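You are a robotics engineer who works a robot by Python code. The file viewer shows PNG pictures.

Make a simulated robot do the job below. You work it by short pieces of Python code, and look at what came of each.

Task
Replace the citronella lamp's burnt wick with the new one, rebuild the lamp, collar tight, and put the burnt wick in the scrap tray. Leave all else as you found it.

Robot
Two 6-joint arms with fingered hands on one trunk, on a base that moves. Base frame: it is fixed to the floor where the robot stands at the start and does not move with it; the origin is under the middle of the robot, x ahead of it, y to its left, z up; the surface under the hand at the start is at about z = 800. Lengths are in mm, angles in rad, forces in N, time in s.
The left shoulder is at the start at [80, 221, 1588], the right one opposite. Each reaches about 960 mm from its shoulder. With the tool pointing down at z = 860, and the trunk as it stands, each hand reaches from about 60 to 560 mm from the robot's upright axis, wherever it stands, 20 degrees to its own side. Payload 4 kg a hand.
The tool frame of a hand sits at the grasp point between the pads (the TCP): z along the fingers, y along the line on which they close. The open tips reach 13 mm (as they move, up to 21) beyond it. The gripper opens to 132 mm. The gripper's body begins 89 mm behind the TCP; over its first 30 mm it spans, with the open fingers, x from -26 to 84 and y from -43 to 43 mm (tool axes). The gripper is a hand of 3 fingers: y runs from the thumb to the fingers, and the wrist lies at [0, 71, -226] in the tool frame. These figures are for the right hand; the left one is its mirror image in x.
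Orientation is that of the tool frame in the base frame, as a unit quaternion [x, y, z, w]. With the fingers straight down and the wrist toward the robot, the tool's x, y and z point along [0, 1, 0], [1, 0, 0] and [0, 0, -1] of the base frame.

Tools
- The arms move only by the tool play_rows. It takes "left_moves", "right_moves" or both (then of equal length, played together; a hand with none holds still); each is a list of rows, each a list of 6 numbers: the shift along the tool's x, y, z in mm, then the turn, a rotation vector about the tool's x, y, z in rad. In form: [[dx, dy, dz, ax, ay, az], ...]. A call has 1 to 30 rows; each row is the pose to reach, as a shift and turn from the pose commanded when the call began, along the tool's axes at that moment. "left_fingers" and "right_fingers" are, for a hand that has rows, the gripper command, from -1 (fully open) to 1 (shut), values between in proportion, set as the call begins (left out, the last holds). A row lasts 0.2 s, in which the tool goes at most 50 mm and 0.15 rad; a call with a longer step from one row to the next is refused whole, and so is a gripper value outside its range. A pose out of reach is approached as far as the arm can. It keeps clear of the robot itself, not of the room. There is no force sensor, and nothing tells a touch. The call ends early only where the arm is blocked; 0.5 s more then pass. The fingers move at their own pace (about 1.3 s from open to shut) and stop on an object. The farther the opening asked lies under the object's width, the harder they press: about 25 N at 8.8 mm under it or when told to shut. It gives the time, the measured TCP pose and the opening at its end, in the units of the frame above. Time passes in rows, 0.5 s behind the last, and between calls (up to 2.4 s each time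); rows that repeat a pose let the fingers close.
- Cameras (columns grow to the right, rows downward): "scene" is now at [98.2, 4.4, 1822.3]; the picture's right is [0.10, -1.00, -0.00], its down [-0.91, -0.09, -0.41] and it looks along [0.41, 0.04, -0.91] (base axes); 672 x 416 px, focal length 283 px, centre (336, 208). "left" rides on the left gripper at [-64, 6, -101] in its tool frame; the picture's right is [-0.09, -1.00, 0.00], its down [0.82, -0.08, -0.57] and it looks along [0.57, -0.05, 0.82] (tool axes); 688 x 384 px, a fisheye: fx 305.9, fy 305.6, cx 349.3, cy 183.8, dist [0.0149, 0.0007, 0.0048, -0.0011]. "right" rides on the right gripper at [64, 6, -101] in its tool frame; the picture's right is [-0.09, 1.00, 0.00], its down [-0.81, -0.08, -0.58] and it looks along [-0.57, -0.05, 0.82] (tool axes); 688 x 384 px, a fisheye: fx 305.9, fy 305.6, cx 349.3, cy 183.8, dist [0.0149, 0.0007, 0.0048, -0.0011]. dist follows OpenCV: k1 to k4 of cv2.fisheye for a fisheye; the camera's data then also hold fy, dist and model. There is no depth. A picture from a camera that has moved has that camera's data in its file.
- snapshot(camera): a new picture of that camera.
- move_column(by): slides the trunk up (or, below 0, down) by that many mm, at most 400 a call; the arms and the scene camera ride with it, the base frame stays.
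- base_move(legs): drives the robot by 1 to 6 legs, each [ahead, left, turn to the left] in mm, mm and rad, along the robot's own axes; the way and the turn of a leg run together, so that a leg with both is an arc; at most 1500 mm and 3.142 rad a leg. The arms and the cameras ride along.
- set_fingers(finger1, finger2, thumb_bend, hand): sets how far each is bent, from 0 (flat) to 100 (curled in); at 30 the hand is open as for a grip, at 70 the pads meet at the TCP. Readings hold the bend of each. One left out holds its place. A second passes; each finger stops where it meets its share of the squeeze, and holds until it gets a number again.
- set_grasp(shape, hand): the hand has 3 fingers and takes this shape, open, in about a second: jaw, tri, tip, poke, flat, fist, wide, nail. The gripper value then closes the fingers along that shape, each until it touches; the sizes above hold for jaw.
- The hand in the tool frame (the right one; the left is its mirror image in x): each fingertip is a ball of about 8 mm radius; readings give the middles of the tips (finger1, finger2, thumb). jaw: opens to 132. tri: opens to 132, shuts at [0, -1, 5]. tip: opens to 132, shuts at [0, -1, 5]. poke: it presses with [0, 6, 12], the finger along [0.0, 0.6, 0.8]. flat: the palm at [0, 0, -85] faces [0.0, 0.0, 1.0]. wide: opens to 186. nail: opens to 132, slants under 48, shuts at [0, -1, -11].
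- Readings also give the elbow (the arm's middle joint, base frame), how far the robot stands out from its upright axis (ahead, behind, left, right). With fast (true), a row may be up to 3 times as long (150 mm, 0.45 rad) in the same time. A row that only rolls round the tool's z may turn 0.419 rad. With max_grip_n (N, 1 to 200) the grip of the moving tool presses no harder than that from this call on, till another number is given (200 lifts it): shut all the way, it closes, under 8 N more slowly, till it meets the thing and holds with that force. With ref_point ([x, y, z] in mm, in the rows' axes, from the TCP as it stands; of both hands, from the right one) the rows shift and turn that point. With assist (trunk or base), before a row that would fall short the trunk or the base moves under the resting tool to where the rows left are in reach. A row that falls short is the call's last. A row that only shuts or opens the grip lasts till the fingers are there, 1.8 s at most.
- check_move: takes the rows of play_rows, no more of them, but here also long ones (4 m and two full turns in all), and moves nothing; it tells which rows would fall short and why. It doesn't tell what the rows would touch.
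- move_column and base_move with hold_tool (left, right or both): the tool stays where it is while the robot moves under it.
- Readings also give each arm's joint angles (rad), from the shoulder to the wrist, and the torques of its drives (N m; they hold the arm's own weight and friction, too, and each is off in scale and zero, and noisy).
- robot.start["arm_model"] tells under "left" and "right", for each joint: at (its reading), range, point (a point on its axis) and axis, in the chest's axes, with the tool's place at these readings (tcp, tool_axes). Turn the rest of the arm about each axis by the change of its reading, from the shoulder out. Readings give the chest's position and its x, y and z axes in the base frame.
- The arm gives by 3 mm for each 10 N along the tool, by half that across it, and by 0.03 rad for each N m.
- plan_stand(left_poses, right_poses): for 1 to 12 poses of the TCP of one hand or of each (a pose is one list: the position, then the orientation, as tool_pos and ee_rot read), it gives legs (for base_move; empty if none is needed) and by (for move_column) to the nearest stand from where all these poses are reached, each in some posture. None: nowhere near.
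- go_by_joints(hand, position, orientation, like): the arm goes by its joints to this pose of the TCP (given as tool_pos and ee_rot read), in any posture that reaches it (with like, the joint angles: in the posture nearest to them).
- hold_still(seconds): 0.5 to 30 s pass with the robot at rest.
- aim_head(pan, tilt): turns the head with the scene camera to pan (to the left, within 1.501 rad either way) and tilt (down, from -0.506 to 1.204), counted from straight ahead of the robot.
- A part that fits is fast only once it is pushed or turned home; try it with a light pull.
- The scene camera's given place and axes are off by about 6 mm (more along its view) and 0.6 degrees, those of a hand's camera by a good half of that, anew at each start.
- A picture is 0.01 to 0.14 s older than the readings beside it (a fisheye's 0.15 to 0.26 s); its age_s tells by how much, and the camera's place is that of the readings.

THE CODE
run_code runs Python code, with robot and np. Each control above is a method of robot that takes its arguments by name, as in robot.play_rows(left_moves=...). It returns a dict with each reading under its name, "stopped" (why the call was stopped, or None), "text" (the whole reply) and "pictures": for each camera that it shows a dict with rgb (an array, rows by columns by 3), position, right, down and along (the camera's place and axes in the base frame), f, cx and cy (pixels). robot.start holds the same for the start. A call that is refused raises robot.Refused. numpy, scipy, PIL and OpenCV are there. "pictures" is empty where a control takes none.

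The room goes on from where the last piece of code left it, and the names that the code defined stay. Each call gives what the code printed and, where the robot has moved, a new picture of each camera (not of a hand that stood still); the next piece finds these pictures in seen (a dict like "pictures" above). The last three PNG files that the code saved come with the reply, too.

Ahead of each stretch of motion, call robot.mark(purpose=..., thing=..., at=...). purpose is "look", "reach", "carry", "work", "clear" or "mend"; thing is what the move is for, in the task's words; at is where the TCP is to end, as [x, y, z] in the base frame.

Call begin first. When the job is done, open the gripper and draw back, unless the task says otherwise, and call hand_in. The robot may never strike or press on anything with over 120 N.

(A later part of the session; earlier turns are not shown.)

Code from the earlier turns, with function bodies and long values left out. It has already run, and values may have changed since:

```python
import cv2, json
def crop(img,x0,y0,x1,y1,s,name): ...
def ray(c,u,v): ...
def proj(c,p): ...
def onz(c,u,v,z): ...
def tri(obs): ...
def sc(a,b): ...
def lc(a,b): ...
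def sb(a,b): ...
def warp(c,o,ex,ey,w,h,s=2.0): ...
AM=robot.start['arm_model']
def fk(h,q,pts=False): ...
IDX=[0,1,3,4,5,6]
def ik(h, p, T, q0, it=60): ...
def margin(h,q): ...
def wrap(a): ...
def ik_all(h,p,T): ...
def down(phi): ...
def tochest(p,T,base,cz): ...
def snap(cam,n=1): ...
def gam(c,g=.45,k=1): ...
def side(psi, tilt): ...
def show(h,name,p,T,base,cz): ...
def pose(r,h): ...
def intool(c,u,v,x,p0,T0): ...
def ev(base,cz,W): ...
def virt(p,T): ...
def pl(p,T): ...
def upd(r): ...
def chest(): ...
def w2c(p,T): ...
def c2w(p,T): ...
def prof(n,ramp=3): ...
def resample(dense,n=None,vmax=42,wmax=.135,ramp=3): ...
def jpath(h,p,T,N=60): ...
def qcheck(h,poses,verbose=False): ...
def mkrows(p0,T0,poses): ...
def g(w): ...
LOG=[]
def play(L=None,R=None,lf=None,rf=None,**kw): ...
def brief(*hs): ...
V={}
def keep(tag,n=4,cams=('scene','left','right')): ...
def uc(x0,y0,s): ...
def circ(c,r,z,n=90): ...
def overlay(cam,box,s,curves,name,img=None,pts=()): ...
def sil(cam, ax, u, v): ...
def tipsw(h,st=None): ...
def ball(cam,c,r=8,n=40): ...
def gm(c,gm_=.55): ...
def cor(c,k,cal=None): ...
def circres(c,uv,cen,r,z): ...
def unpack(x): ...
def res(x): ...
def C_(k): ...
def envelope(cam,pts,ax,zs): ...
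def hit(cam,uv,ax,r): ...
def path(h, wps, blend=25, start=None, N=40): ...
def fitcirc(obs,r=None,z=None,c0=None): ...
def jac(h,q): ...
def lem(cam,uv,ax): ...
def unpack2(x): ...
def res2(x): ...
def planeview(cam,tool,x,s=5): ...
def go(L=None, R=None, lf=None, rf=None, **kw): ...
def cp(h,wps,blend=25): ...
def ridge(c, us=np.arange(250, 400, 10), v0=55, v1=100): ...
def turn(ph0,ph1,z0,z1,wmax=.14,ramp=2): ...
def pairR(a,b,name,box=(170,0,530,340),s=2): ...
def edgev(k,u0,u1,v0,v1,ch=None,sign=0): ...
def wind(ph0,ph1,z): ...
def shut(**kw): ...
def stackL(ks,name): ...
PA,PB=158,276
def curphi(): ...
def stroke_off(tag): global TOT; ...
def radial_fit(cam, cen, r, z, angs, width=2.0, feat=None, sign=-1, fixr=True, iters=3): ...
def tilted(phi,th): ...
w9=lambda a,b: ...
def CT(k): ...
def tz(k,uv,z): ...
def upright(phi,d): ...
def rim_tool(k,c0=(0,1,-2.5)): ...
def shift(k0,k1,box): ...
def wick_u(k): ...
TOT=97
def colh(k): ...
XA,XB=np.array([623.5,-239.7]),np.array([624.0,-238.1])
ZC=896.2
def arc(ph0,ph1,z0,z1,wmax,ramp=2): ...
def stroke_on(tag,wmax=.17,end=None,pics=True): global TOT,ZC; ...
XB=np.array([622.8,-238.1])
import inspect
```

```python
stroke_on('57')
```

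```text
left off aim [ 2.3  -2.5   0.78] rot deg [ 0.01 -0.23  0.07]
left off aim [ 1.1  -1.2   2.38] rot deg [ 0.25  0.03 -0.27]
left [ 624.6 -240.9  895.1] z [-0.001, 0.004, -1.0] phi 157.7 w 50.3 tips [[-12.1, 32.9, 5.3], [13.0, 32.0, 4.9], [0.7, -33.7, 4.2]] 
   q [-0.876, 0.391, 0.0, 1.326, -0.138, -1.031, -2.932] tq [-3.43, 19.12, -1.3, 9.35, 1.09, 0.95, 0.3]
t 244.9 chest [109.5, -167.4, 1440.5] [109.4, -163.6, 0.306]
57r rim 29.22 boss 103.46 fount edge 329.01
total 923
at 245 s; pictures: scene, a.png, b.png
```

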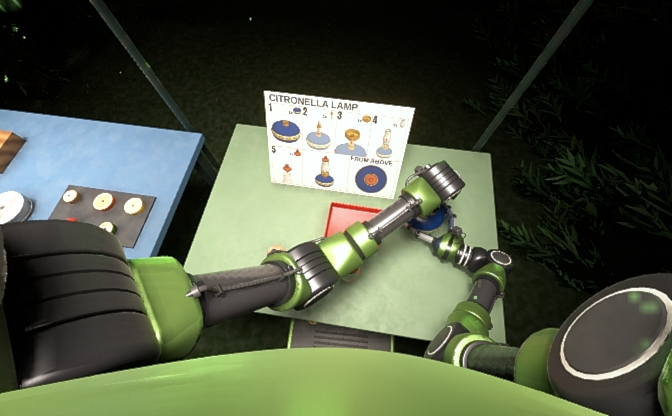

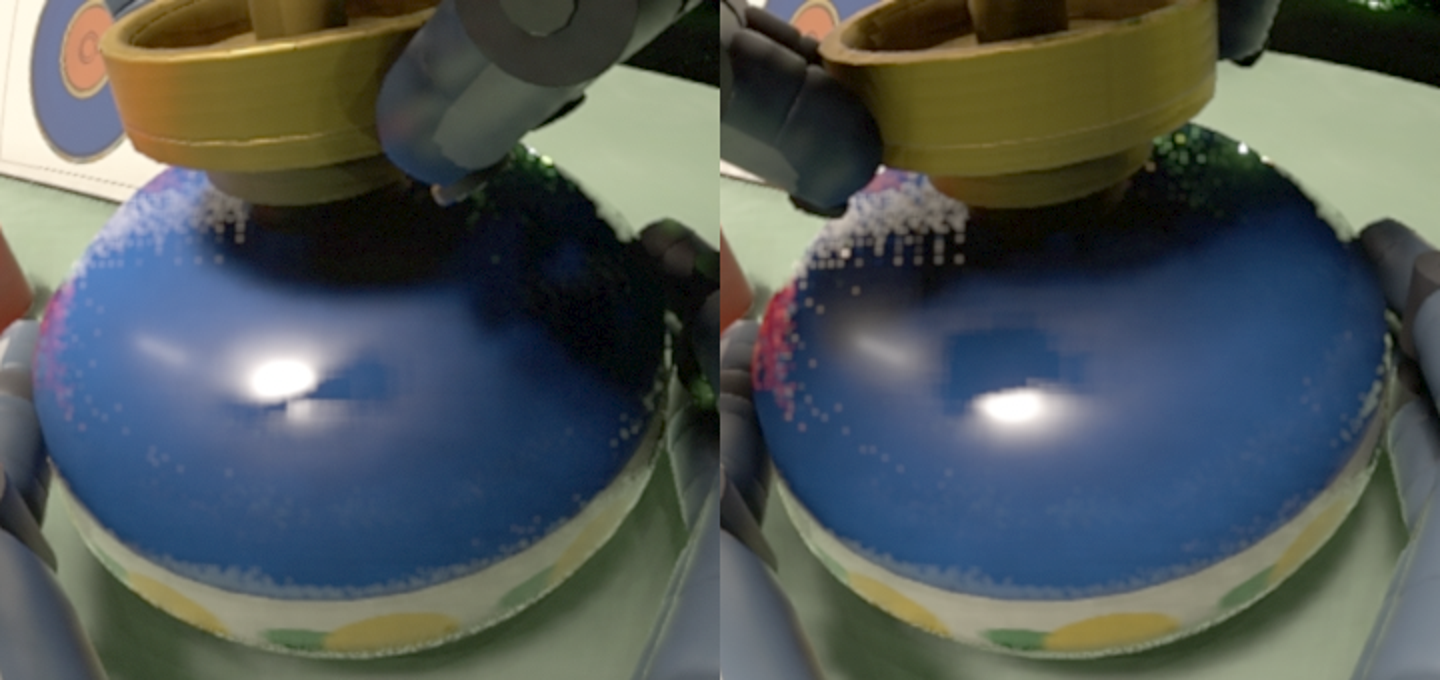

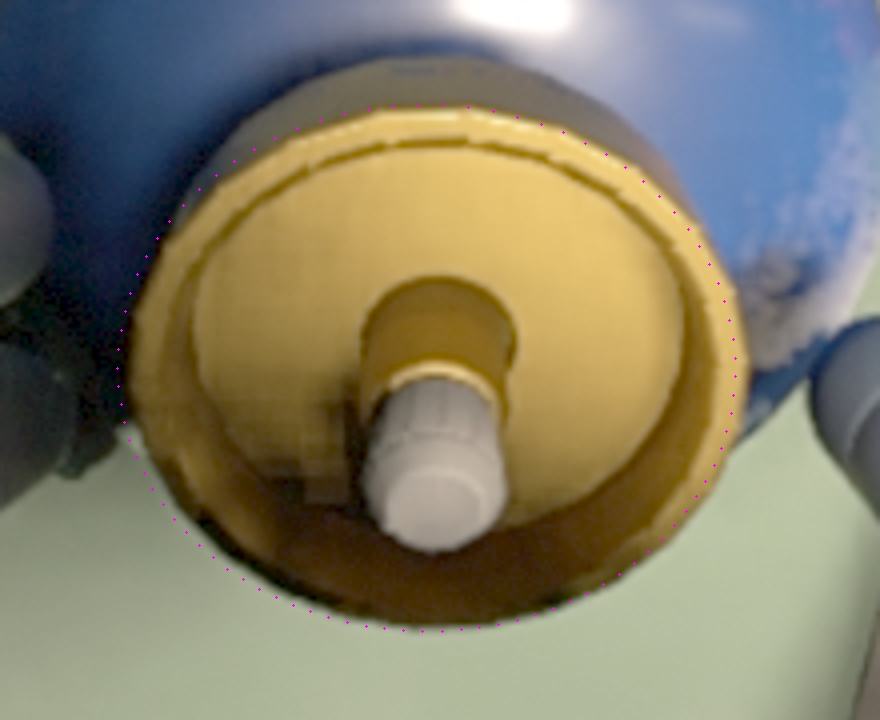

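```python
stroke_on('58',wmax=.13)
```

```text
left off aim [-0.1  -2.4   0.16] rot deg [-0.23  0.1   0.07]
left off aim [ 2.2  -0.6   0.66] rot deg [ 0.16 -0.03  0.24]
left [ 625.7 -240.3  893. ] z [0.001, 0.003, -1.0] phi 158.2 w 49.7 tips [[-11.9, 32.1, 5.0], [12.5, 33.2, 5.2], [0.2, -33.1, 3.5]] 
   q [-0.876, 0.391, 0.0, 1.323, -0.145, -1.03, -2.922] tq [-2.71, 18.55, -1.02, 9.84, 1.42, 1.23, 0.48]
t 254.4 chest [110.8, -166.8, 1439.8] [109.4, -163.6, 0.306]
58r rim 31.66 boss 104.6 fount edge 328.74
total 1041
at 254 s; pictures: scene, a.png, b.png
```

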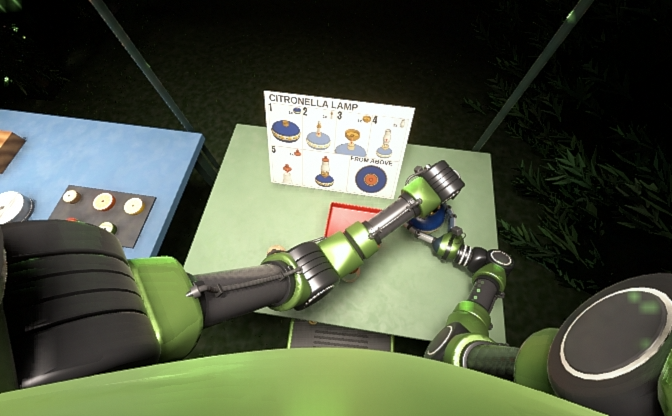

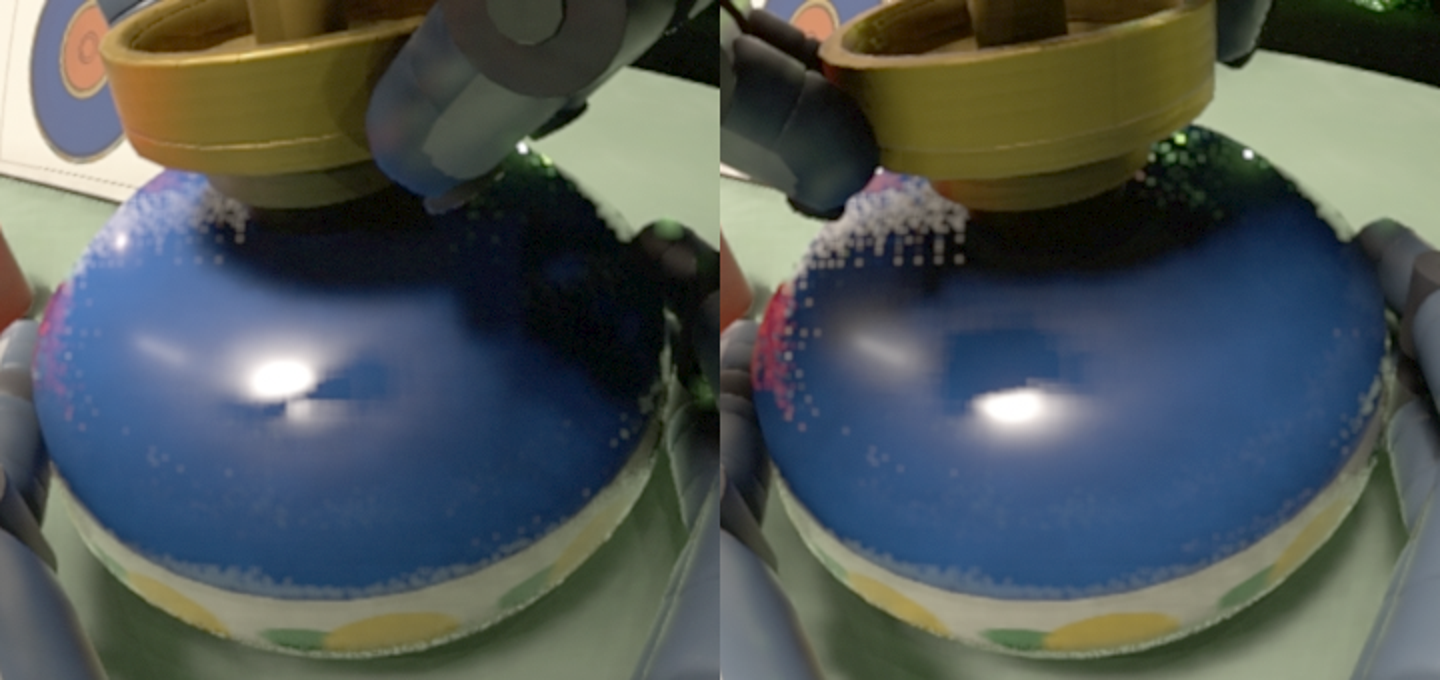

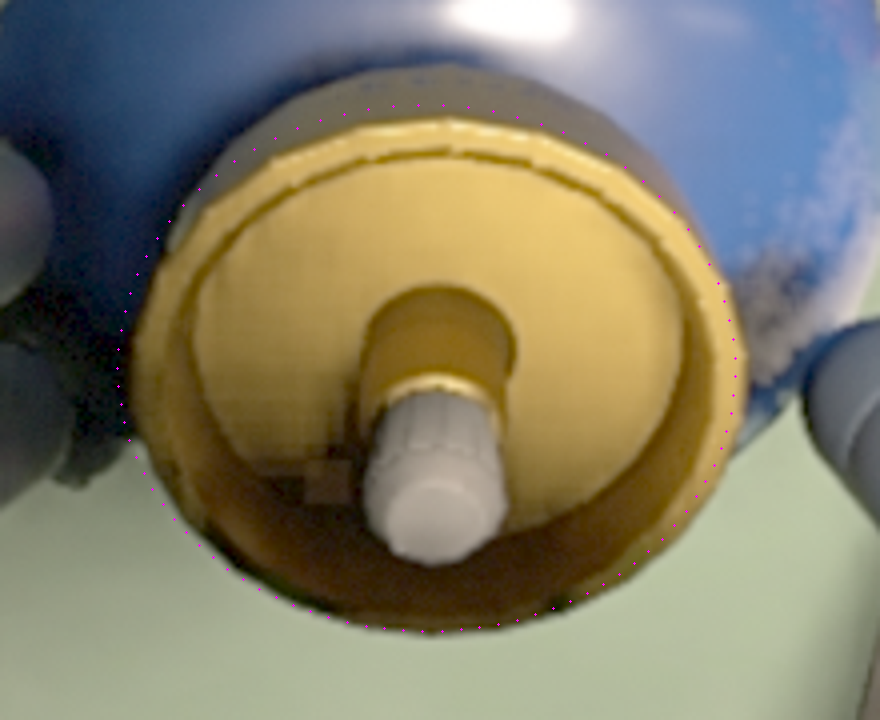

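```python
ph=curphi();first=arc(ph,ph,ZC,ZC,1)[-1]
go([first]*2+arc(ph,PB,ZC,ZC,.27),lf=g(76));keep('59o',2,('left','right'))
shut();keep('59a',3,('left','right'));brief('left');colh('59ar')
r=go(arc(PB,231,ZC,ZC-.8,.1));brief('left');TOT+=PB-231
keep('59',3,('left','right'));colh('59r');print(TOT, r['stopped'])
pairR('59ar','59r','a.png')
pairR('59al','59l','b.png',box=(220,60,480,260),s=3)
```

```text
left off aim [ 2.2  -2.2   0.44] rot deg [ 0.23 -0.1  -0.04]
left [ 624.1 -239.1  893. ] z [0.002, 0.004, -1.0] phi 276.1 w 49.5 tips [[-11.9, 32.3, 4.8], [11.7, 32.9, 5.0], [0.4, -33.4, 3.8]] 
   q [-0.941, 0.845, 0.0, 0.541, -0.522, -1.859, -0.855] tq [-1.73, 23.77, -1.29, 8.73, 0.33, -0.18, 0.02]
t 260.5 chest [111.1, -167.8, 1440.6] [109.4, -163.6, 0.306]
59ar rim 32.37 boss 104.66 fount edge 328.44
left off aim [ 1.93 -1.39  0.44] rot deg [0.15 0.07 0.21]
left [ 625.  -240.1  892.8] z [-0.001, 0.003, -1.0] phi 231.2 w 49.5 tips [[-12.4, 31.6, 5.4], [12.0, 31.2, 4.5], [0.4, -33.4, 3.8]] 
   q [-0.972, 0.6, 0.0, 0.983, -0.698, -1.574, -1.588] tq [-4.28, 20.89, -0.74, 8.94, 0.76, 0.29, 0.06]
t 263.1 chest [111.2, -167.6, 1439.2] [109.4, -163.6, 0.306]
59r rim 4.74 boss 104.69 fount edge 328.21
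1086 None
at 263 s; pictures: scene, left, a.png, b.png
```

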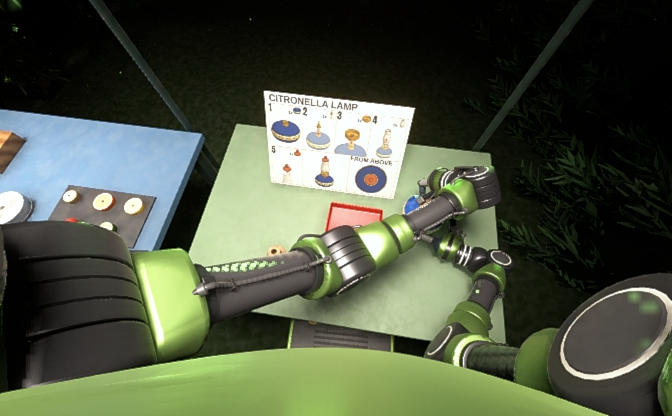

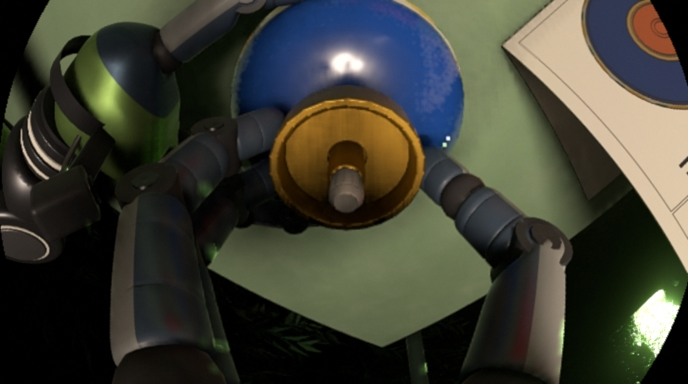

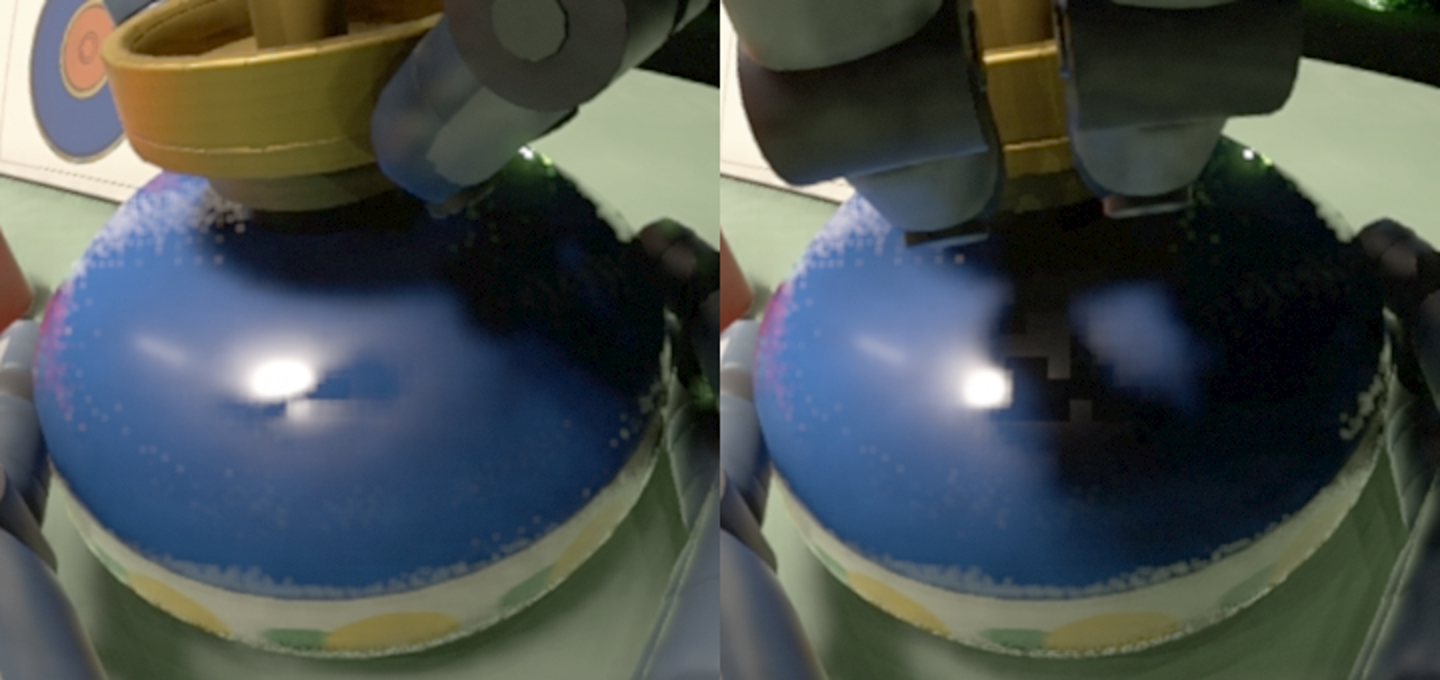

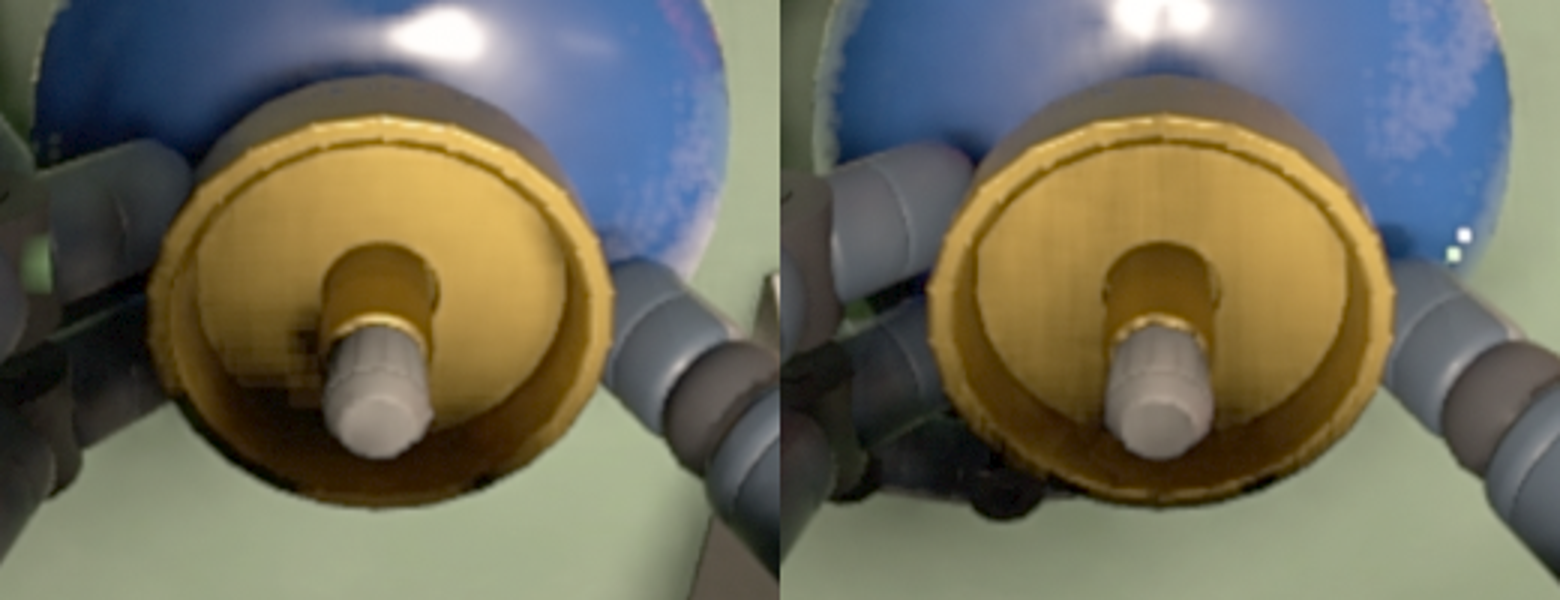

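```python
r=go(arc(231,199,ZC-.8,ZC-1.1,.09));brief();TOT+=32
keep('60',3,('left','right'));colh('60r');print(TOT, r['stopped'])
pairR('59r','60r','a.png')
pairR('59l','60l','b.png',box=(220,60,480,260),s=3)
```

```text
left off aim [ 2.14 -1.46  0.64] rot deg [-0.07 -0.09  0.38]
left [ 625.4 -240.6  892.7] z [0.002, -0.001, -1.0] phi 199.4 w 49.5 tips [[-11.3, 33.6, 4.9], [12.0, 31.2, 4.5], [0.4, -33.4, 3.8]] 
   q [-0.953, 0.473, 0.0, 1.192, -0.595, -1.285, -2.094] tq [-2.6, 20.17, -1.09, 9.37, 0.67, 0.72, 0.08]
right [ 621.5 -248.4  834.1] z [0.68, 0.704, -0.207] phi 315.9 w 122.3 tips [[11.9, 62.8, 6.7], [-12.3, 64.9, 6.7], [0.0, -75.0, 3.5]] 
   q [0.672, -0.119, 0.0, 1.244, 1.293, -1.773, -0.358] tq [-0.25, 6.21, -0.65, 4.33, -0.1, -0.11, -0.01]
t 265.3 chest [111.0, -167.4, 1439.2] [109.4, -163.6, 0.306]
60r rim 12.34 boss 111.65 fount edge 328.08
1118 None
at 265 s; pictures: scene, left, a.png, b.png
```

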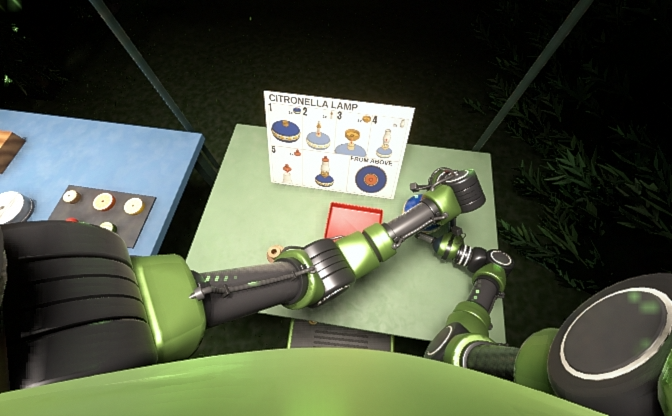

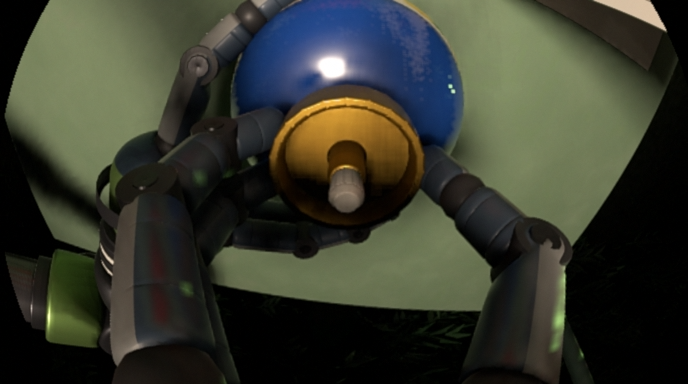

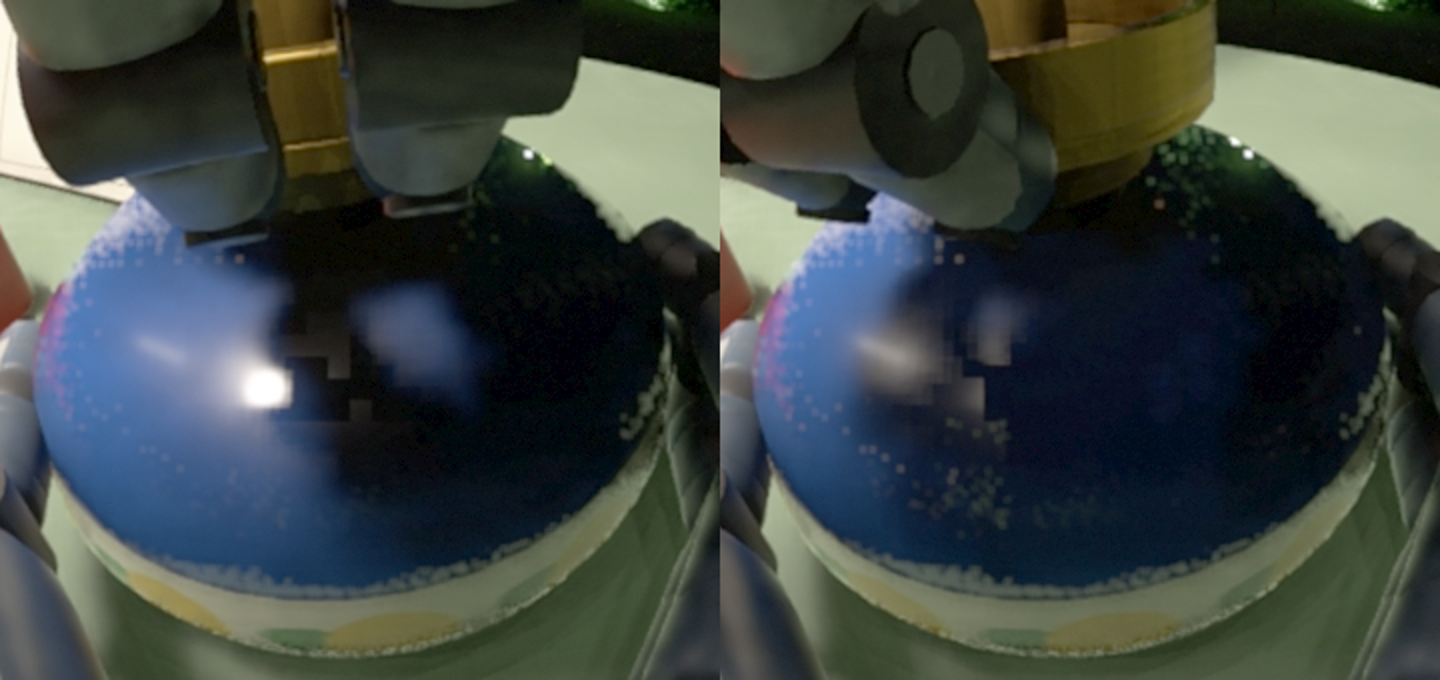

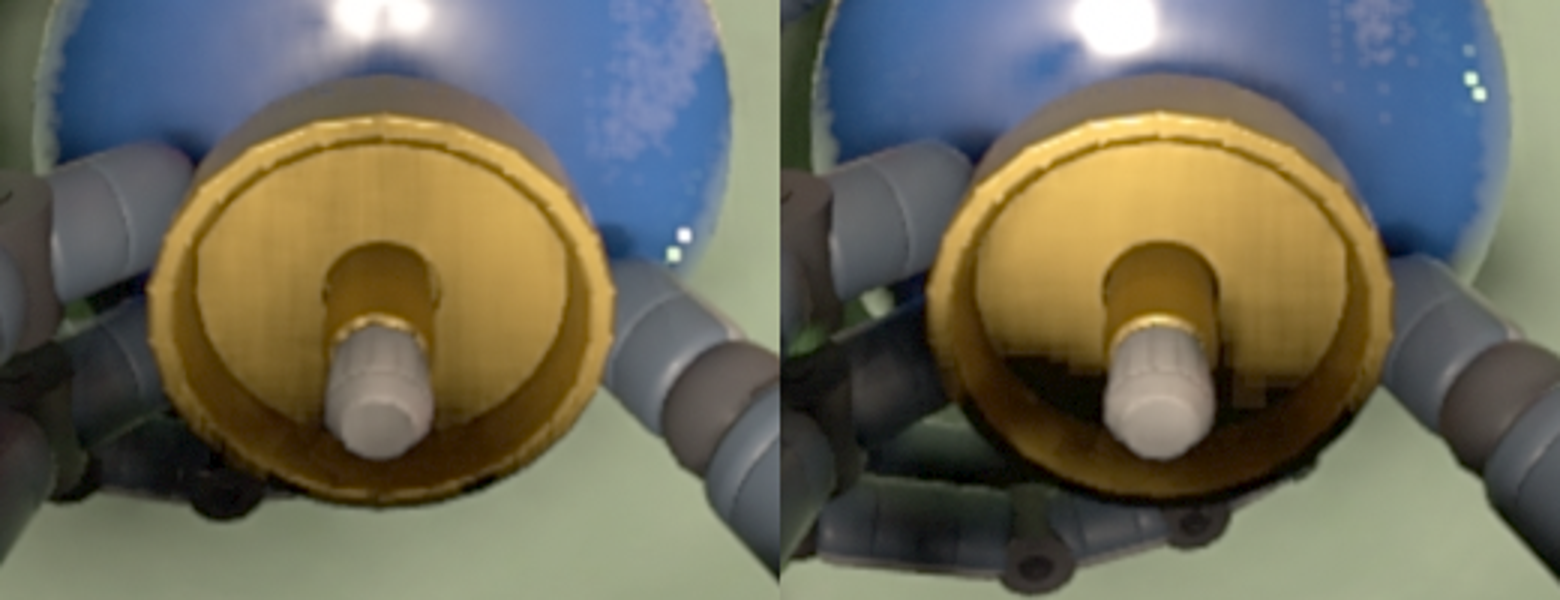

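```python
r=go(arc(199,PA,ZC-1.1,ZC-1.5,.09));brief();TOT+=41
keep('61',3,('left','right'));colh('61r');print(TOT, r['stopped'])
pairR('58r','61r','a.png')
pairR('60l','61l','b.png',box=(220,60,480,260),s=3)
```

```text
left off aim [ 0.6  -6.2   1.14] rot deg [-0.41 -0.    0.9 ]
left [ 624.1 -245.9  892.8] z [0.0, -0.007, -1.0] phi 158.9 w 49.1 tips [[-12.1, 34.3, 4.8], [12.1, 30.1, 5.2], [0.4, -33.4, 3.8]] 
   q [-0.881, 0.391, 0.0, 1.321, -0.152, -1.023, -2.899] tq [2.87, 15.67, -1.2, 8.38, -1.13, -0.06, -1.04]
right [ 622.1 -248.   834.1] z [0.69, 0.694, -0.206] phi 315.1 w 122.3 tips [[11.9, 62.8, 6.7], [-12.3, 64.9, 6.7], [0.0, -75.0, 3.5]] 
   q [0.667, -0.126, 0.0, 1.251, 1.302, -1.758, -0.354] tq [0.06, 5.25, -0.39, 4.79, -0.23, -0.19, -0.08]
t 267.6 chest [109.9, -168.8, 1441.0] [109.4, -163.6, 0.306]
61r rim 32.31 boss 104.75 fount edge 327.97
1159 None
at 268 s; pictures: scene, left, a.png, b.png
```

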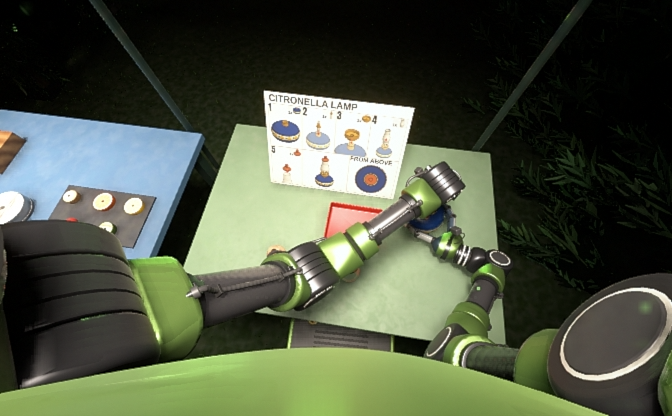

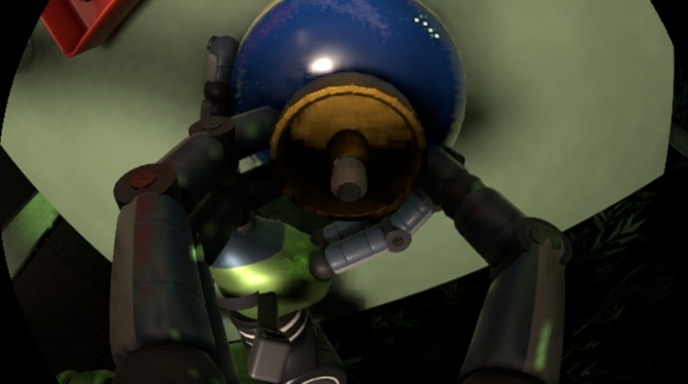

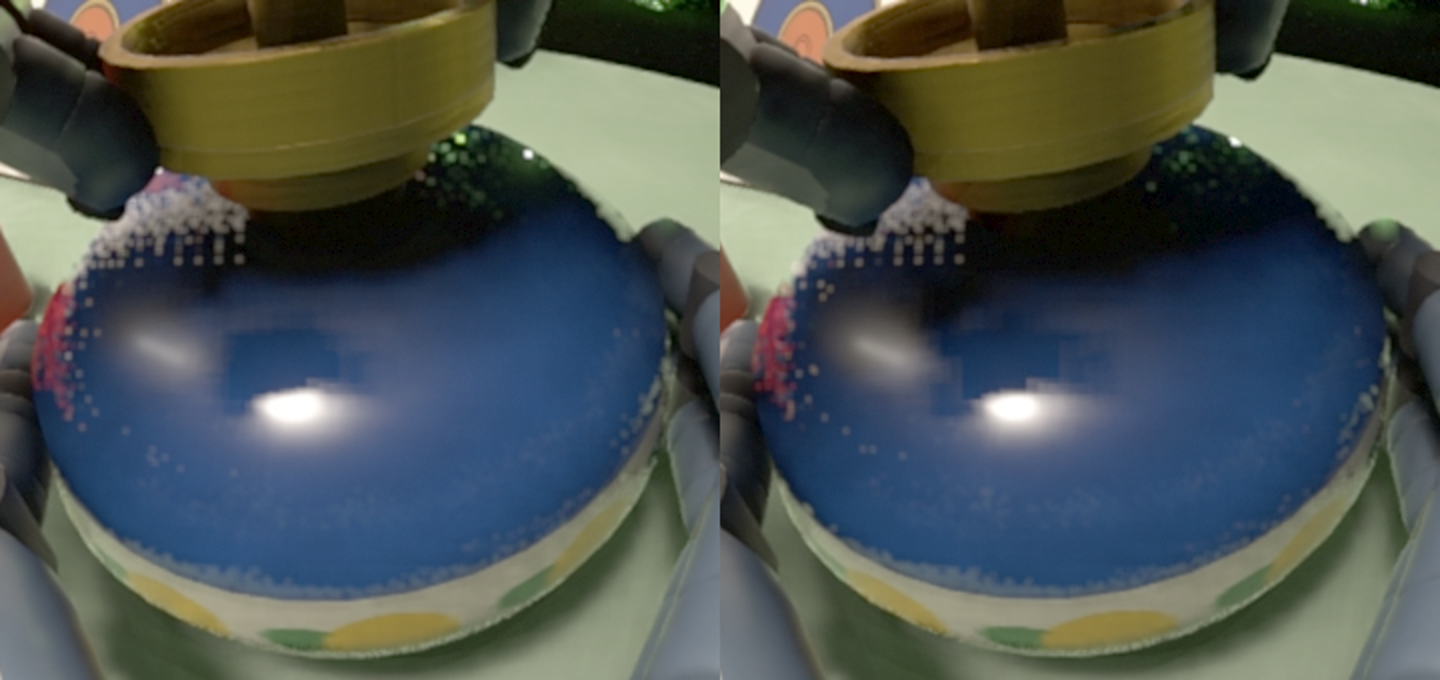

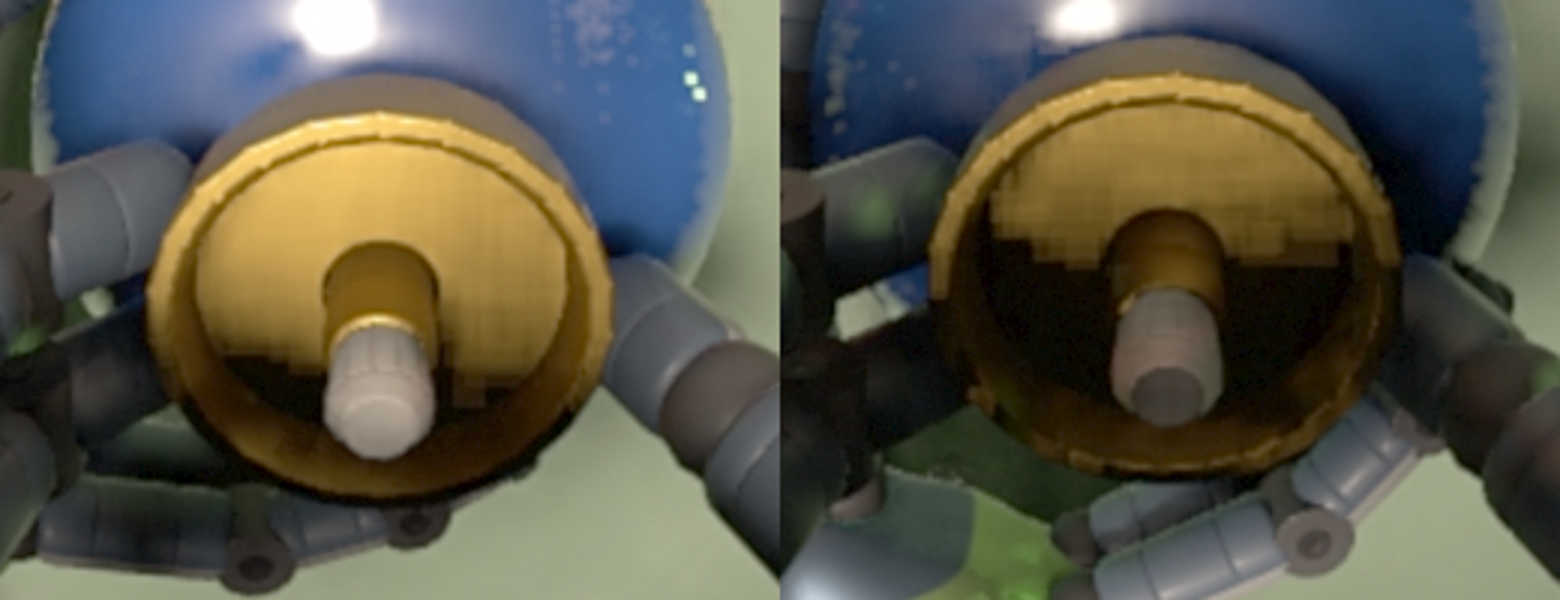

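```python
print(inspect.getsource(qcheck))
am=robot.start['arm_model']['left']
print(type(am), am.keys() if hasattr(am,'keys') else am)
print(len(LOG))
for i,r in enumerate(LOG):
    try:
        p,T=pose(r,'left')
        print(i,r['time_s'],p,'phi %.1f'%(np.degrees(np.arctan2(T[1,1],T[0,1]))%360),r['left_grip_width'],r['left_joint torques'])
    except Exception as e: print(i,e)
```

```text
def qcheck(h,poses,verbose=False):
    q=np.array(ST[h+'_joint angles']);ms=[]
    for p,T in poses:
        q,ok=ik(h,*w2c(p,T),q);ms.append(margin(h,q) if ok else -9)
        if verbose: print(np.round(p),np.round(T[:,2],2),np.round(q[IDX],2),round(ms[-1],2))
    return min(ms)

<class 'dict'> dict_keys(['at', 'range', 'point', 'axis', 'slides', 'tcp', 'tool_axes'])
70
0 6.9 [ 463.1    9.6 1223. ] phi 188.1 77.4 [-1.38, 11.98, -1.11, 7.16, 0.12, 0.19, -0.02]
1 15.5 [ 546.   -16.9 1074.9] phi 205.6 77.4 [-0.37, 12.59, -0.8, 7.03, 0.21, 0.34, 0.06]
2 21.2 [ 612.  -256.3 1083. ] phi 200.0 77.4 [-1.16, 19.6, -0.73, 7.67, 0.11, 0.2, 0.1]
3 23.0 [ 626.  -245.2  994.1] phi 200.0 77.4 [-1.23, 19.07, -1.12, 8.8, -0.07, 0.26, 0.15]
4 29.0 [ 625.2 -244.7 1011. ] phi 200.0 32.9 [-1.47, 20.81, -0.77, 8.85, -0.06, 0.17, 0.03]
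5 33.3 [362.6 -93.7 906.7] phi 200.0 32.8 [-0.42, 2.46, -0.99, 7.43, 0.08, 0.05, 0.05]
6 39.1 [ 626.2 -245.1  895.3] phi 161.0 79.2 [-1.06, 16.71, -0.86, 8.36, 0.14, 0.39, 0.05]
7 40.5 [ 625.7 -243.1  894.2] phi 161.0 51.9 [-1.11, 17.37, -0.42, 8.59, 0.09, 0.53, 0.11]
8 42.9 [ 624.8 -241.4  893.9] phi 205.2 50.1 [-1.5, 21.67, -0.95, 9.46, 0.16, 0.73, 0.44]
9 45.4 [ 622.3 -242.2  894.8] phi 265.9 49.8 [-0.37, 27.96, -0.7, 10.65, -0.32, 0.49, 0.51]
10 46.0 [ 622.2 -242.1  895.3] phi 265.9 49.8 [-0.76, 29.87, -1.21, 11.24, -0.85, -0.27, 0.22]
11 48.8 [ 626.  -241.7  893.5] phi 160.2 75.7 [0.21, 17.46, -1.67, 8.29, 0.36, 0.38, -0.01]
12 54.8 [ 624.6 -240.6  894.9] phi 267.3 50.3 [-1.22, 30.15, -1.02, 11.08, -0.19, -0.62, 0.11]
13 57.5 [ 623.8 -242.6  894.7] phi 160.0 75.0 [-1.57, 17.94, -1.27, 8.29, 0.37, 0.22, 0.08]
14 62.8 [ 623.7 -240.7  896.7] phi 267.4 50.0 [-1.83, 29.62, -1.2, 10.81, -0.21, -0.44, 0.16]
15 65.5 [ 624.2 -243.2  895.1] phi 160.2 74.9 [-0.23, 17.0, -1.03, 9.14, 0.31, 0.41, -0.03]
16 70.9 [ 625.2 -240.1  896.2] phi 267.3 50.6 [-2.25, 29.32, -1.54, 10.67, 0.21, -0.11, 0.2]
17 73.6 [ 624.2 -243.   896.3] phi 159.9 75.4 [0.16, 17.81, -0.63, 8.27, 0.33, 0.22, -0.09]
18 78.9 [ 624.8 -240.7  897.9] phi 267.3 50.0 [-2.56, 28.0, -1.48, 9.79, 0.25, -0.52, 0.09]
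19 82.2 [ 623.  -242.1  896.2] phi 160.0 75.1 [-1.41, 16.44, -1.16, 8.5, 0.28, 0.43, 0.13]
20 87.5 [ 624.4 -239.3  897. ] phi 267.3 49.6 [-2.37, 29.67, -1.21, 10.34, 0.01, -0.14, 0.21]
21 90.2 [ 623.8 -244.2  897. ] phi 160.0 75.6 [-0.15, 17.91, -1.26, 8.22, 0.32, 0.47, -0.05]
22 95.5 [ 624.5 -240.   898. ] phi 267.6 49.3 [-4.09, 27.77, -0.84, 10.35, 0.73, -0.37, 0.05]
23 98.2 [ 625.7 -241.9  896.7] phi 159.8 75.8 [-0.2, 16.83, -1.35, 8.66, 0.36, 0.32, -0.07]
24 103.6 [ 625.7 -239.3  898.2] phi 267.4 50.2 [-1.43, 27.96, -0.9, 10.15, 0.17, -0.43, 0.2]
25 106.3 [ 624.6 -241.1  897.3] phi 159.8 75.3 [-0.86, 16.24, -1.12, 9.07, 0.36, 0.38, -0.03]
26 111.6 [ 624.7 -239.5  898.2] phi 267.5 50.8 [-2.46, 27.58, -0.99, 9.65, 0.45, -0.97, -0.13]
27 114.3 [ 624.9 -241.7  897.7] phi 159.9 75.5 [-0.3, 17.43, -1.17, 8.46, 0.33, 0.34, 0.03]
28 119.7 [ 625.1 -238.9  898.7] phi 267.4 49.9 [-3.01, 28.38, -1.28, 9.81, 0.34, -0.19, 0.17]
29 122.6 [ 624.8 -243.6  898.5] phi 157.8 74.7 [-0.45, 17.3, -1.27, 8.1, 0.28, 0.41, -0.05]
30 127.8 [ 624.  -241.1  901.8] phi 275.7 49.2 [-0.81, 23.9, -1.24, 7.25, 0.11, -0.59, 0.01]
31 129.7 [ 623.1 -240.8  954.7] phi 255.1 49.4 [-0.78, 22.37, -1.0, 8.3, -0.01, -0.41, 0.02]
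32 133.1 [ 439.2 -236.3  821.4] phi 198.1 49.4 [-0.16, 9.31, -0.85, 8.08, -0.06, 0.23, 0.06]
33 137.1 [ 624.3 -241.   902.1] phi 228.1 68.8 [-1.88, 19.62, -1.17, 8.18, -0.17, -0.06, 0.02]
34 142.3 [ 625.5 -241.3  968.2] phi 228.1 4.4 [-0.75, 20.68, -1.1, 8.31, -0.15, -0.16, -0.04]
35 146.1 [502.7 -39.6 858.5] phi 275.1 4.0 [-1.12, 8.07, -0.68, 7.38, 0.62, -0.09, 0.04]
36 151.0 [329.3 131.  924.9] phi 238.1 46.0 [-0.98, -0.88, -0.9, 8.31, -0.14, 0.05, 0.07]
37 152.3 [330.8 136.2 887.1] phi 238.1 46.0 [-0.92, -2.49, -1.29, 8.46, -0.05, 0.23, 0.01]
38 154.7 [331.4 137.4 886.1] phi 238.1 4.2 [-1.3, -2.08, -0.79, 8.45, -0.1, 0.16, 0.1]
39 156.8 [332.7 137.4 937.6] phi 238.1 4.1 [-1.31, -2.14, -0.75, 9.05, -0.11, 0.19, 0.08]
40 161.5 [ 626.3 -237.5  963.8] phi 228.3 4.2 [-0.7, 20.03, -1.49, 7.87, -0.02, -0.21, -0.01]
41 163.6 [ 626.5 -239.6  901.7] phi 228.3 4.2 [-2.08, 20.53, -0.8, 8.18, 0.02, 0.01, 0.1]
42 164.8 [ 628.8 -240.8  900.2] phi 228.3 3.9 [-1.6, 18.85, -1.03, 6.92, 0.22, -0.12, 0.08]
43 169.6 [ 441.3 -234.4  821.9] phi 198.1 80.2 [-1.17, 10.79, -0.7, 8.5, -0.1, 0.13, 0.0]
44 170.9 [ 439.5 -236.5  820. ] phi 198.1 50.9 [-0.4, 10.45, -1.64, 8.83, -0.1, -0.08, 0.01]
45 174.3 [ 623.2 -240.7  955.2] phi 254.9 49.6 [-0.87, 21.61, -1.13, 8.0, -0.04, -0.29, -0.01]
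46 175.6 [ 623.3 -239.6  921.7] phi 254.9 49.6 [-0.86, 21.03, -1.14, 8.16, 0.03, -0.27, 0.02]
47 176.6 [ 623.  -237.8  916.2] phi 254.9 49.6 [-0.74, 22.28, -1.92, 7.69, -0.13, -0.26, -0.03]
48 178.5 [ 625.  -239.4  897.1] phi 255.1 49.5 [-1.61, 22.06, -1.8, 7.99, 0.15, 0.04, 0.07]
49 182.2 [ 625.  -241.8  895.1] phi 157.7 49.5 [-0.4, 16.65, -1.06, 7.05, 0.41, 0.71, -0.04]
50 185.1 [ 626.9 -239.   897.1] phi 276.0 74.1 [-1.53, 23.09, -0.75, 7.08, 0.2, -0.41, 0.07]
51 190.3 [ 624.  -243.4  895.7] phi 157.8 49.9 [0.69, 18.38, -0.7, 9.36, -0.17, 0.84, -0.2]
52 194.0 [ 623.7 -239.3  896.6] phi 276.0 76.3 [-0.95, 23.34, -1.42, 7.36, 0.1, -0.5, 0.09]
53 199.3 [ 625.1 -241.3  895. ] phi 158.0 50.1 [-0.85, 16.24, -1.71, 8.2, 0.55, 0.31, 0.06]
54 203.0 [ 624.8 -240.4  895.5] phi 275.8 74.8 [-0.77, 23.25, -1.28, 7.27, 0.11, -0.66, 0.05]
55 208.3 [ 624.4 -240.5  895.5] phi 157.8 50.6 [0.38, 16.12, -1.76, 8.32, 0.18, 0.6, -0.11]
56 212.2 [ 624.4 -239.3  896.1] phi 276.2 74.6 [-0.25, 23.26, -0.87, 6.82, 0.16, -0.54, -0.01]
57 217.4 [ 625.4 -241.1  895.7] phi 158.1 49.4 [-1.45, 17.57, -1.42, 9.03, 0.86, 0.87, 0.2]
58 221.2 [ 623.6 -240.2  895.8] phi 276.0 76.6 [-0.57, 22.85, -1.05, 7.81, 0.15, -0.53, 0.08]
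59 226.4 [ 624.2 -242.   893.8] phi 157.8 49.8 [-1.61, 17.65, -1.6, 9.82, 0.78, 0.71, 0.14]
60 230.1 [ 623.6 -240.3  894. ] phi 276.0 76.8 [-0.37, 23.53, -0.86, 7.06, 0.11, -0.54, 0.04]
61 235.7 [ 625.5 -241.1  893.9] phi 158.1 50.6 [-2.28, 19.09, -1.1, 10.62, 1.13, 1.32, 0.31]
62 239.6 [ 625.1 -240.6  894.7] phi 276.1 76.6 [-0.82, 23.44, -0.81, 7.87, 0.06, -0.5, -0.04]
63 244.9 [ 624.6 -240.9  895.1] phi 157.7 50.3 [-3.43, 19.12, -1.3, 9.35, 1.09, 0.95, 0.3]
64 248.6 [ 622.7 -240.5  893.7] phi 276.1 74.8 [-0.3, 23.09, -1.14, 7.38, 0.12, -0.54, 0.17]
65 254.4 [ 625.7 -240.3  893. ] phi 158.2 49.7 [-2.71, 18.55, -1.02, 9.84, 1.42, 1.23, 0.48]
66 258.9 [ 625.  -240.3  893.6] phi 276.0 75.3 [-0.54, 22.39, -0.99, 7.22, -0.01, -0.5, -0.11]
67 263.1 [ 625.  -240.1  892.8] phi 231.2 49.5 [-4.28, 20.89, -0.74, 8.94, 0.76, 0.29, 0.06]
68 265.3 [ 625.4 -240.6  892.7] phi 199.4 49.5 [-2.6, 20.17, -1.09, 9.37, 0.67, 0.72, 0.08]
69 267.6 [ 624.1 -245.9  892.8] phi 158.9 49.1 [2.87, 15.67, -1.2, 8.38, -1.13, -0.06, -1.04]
at 268 s; pictures: none, as the robot has not moved
```

```python
def jac(h,q):
    m=AM[h];R=np.eye(3);t=np.zeros(3);A=[];Pp=[]
    for i in IDX:
        ax=np.array(m['axis'][i]);ax=ax/np.linalg.norm(ax);pp=np.array(m['point'][i])
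        A.append(R@ax);Pp.append(R@pp+t)
        Ri=cv2.Rodrigues(ax*(q[i]-m['at'][i]))[0]
        t=t+R@(pp-Ri@pp);R=R@Ri
    pc=R@np.array(m['tcp'])+t
    return np.array([np.r_[np.cross(a,pc-b)/1000,a] for a,b in zip(A,Pp)]).T
def wrench(h,r,tq0):
    q=np.array(r[h+'_joint angles']);J=jac(h,q);d=(np.array(r[h+'_joint torques'])-np.array(tq0))[IDX]
    w=np.linalg.solve(J.T,d);c,C=chest();return np.round(C@w[:3],1),np.round(C@w[3:],2)
ref158=np.mean([LOG[i]['left_joint torques'] for i in (13,15,17,19,21,23,25,27,29)],0)
for i in (49,51,53,55,57,59,61,63,65,69): print(i,wrench('left',LOG[i],ref158))
print('loosen', wrench('left',LOG[8],[-1.5,19.5,-1,8.3,0.05,0.1,0.05]))
ref276=np.mean([LOG[i]['left_joint torques'] for i in (50,52,54,56,58,60,62,64,66)],0)
for i in (9,10,12,14): print(i,wrench('left',LOG[i],ref276))
keep('62',4,('left','right'));brief()
```

```text
49 (array([ 4.9, -2.5, -5.1]), array([ 0.19,  0.52, -0.11]))
51 (array([1.6, 1.6, 1. ]), array([-0.19, -0.25, -0.07]))
53 (array([-1.5,  0.5, -0.9]), array([-0.28, -0.23, -0.07]))
55 (array([-0.6,  2.6, -1.4]), array([-0.63, -0.51, -0.2 ]))
57 (array([-1.1, -0.8,  0. ]), array([-0.51, -0.39, -0.14]))
59 (array([-4.2,  0.8,  2.6]), array([-0.65, -0.84, -0.15]))
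61 (array([-3.5, -0.9,  3.3]), array([-0.86, -0.94, -0.21]))
63 (array([-0.3, -5.7,  0.8]), array([ 0.38, -0.11,  0.1 ]))
65 (array([-2.4, -2.5,  1.3]), array([-0.74, -0.6 , -0.14]))
69 (array([-0.3,  8.1,  0.8]), array([-0.31, -0.42, -0.58]))
loosen (array([ 2. , -1.4,  1.2]), array([-0.25,  0.01,  0.07]))
9 (array([-1.8,  2.6,  7.6]), array([-1.45, -1.45, -0.46]))
10 (array([-2. ,  1.9, 11.8]), array([-0.64, -1.08, -0.46]))
12 (array([-1.2, -0.3, 11.7]), array([-0.49, -0.33, -0.07]))
14 (array([-0.9, -1.6, 10.1]), array([-0.16, -0.4 , -0.11]))
left [ 624.1 -245.9  892.8] z [0.0, -0.007, -1.0] phi 158.9 w 49.1 tips [[-12.1, 34.3, 4.8], [12.1, 30.1, 5.2], [0.4, -33.4, 3.8]] 
   q [-0.881, 0.391, 0.0, 1.321, -0.152, -1.023, -2.899] tq [2.87, 15.67, -1.2, 8.38, -1.13, -0.06, -1.04]
right [ 622.1 -248.   834.1] z [0.69, 0.694, -0.206] phi 315.1 w 122.3 tips [[11.9, 62.8, 6.7], [-12.3, 64.9, 6.7], [0.0, -75.0, 3.5]] 
   q [0.667, -0.126, 0.0, 1.251, 1.302, -1.758, -0.354] tq [0.06, 5.25, -0.39, 4.79, -0.23, -0.19, -0.08]
t 267.6 chest [109.9, -168.8, 1441.0] [109.4, -163.6, 0.306]
at 268 s; pictures: none, as the robot has not moved
```

```python
for t in ('54o','55o','56o','57o','58o','59o'):
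    if t+'r' in V: colh(t+'r')
for t in ('54a','55a','56a','57a','58a','59a','62'):
    if t+'r' in V: colh(t+'r')
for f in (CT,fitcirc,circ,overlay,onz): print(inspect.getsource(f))
print([k for k in V.keys()][-40:])
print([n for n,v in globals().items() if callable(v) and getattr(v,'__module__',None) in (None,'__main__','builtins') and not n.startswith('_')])
```

```text
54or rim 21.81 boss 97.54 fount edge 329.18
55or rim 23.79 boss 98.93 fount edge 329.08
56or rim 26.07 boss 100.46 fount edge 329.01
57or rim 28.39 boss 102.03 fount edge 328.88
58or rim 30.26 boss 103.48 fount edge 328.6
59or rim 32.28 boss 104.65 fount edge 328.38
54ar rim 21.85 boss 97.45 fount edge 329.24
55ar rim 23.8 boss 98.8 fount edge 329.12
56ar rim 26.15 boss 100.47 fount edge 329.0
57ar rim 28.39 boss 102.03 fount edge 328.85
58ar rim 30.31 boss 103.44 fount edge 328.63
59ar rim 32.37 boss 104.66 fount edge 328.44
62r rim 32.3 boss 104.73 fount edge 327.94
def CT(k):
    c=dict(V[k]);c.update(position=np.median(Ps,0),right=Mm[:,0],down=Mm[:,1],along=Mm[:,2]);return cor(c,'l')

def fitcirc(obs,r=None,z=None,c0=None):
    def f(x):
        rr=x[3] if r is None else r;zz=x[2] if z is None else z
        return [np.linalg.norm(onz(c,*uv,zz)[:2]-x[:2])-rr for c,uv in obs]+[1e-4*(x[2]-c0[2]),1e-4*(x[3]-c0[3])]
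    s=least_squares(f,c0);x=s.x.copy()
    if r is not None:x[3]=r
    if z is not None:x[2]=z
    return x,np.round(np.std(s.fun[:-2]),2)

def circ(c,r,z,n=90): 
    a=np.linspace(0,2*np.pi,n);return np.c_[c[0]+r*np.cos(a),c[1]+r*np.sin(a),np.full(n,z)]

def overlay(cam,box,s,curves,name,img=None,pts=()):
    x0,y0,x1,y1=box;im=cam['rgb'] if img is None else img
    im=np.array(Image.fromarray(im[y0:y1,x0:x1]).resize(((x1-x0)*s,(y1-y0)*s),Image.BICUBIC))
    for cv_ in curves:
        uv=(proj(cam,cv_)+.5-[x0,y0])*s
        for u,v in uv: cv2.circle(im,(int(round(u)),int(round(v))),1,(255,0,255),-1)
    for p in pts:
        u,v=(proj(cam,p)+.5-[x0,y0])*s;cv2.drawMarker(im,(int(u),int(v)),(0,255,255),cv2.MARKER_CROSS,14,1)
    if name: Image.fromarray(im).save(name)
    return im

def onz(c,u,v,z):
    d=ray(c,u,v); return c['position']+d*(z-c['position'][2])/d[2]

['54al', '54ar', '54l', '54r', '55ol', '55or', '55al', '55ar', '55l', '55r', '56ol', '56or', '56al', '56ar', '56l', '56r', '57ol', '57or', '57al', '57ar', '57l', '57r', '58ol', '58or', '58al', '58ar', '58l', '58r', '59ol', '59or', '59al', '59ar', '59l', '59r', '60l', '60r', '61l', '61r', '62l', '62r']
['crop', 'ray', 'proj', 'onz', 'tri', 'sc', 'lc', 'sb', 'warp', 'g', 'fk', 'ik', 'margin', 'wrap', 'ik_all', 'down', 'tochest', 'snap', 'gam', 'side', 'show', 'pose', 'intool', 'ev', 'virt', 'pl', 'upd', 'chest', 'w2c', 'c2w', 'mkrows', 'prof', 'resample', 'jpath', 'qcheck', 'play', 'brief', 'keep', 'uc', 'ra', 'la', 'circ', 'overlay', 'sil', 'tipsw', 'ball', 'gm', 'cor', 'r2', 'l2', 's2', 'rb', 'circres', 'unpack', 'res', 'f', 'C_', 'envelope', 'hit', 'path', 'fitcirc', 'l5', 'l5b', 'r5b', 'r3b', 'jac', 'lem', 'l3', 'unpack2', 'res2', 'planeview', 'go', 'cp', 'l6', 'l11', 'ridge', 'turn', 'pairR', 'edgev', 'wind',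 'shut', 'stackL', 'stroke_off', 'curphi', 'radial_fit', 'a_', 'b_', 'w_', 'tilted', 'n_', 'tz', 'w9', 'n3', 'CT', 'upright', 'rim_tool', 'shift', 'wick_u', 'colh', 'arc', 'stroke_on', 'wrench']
at 268 s; pictures: none, as the robot has not moved
```

```python
from scipy.ndimage import map_coordinates
def unwrap(k,c,z,r0=24,r1=33,a0=100,a1=260):
    cam=CT(k);A=np.log(V[k]['f32']+3).mean(2)
    aa=np.radians(np.arange(a0,a1,.2));rr=np.arange(r0,r1,.08)
    P=np.stack([c[0]+np.outer(rr,np.cos(aa)),c[1]+np.outer(rr,np.sin(aa)),np.full((len(rr),len(aa)),z)],-1).reshape(-1,3)
    uv=proj(cam,P);return map_coordinates(A,[uv[:,1],uv[:,0]],order=3).reshape(len(rr),len(aa))
```

```text
at 268 s; pictures: none, as the robot has not moved
```

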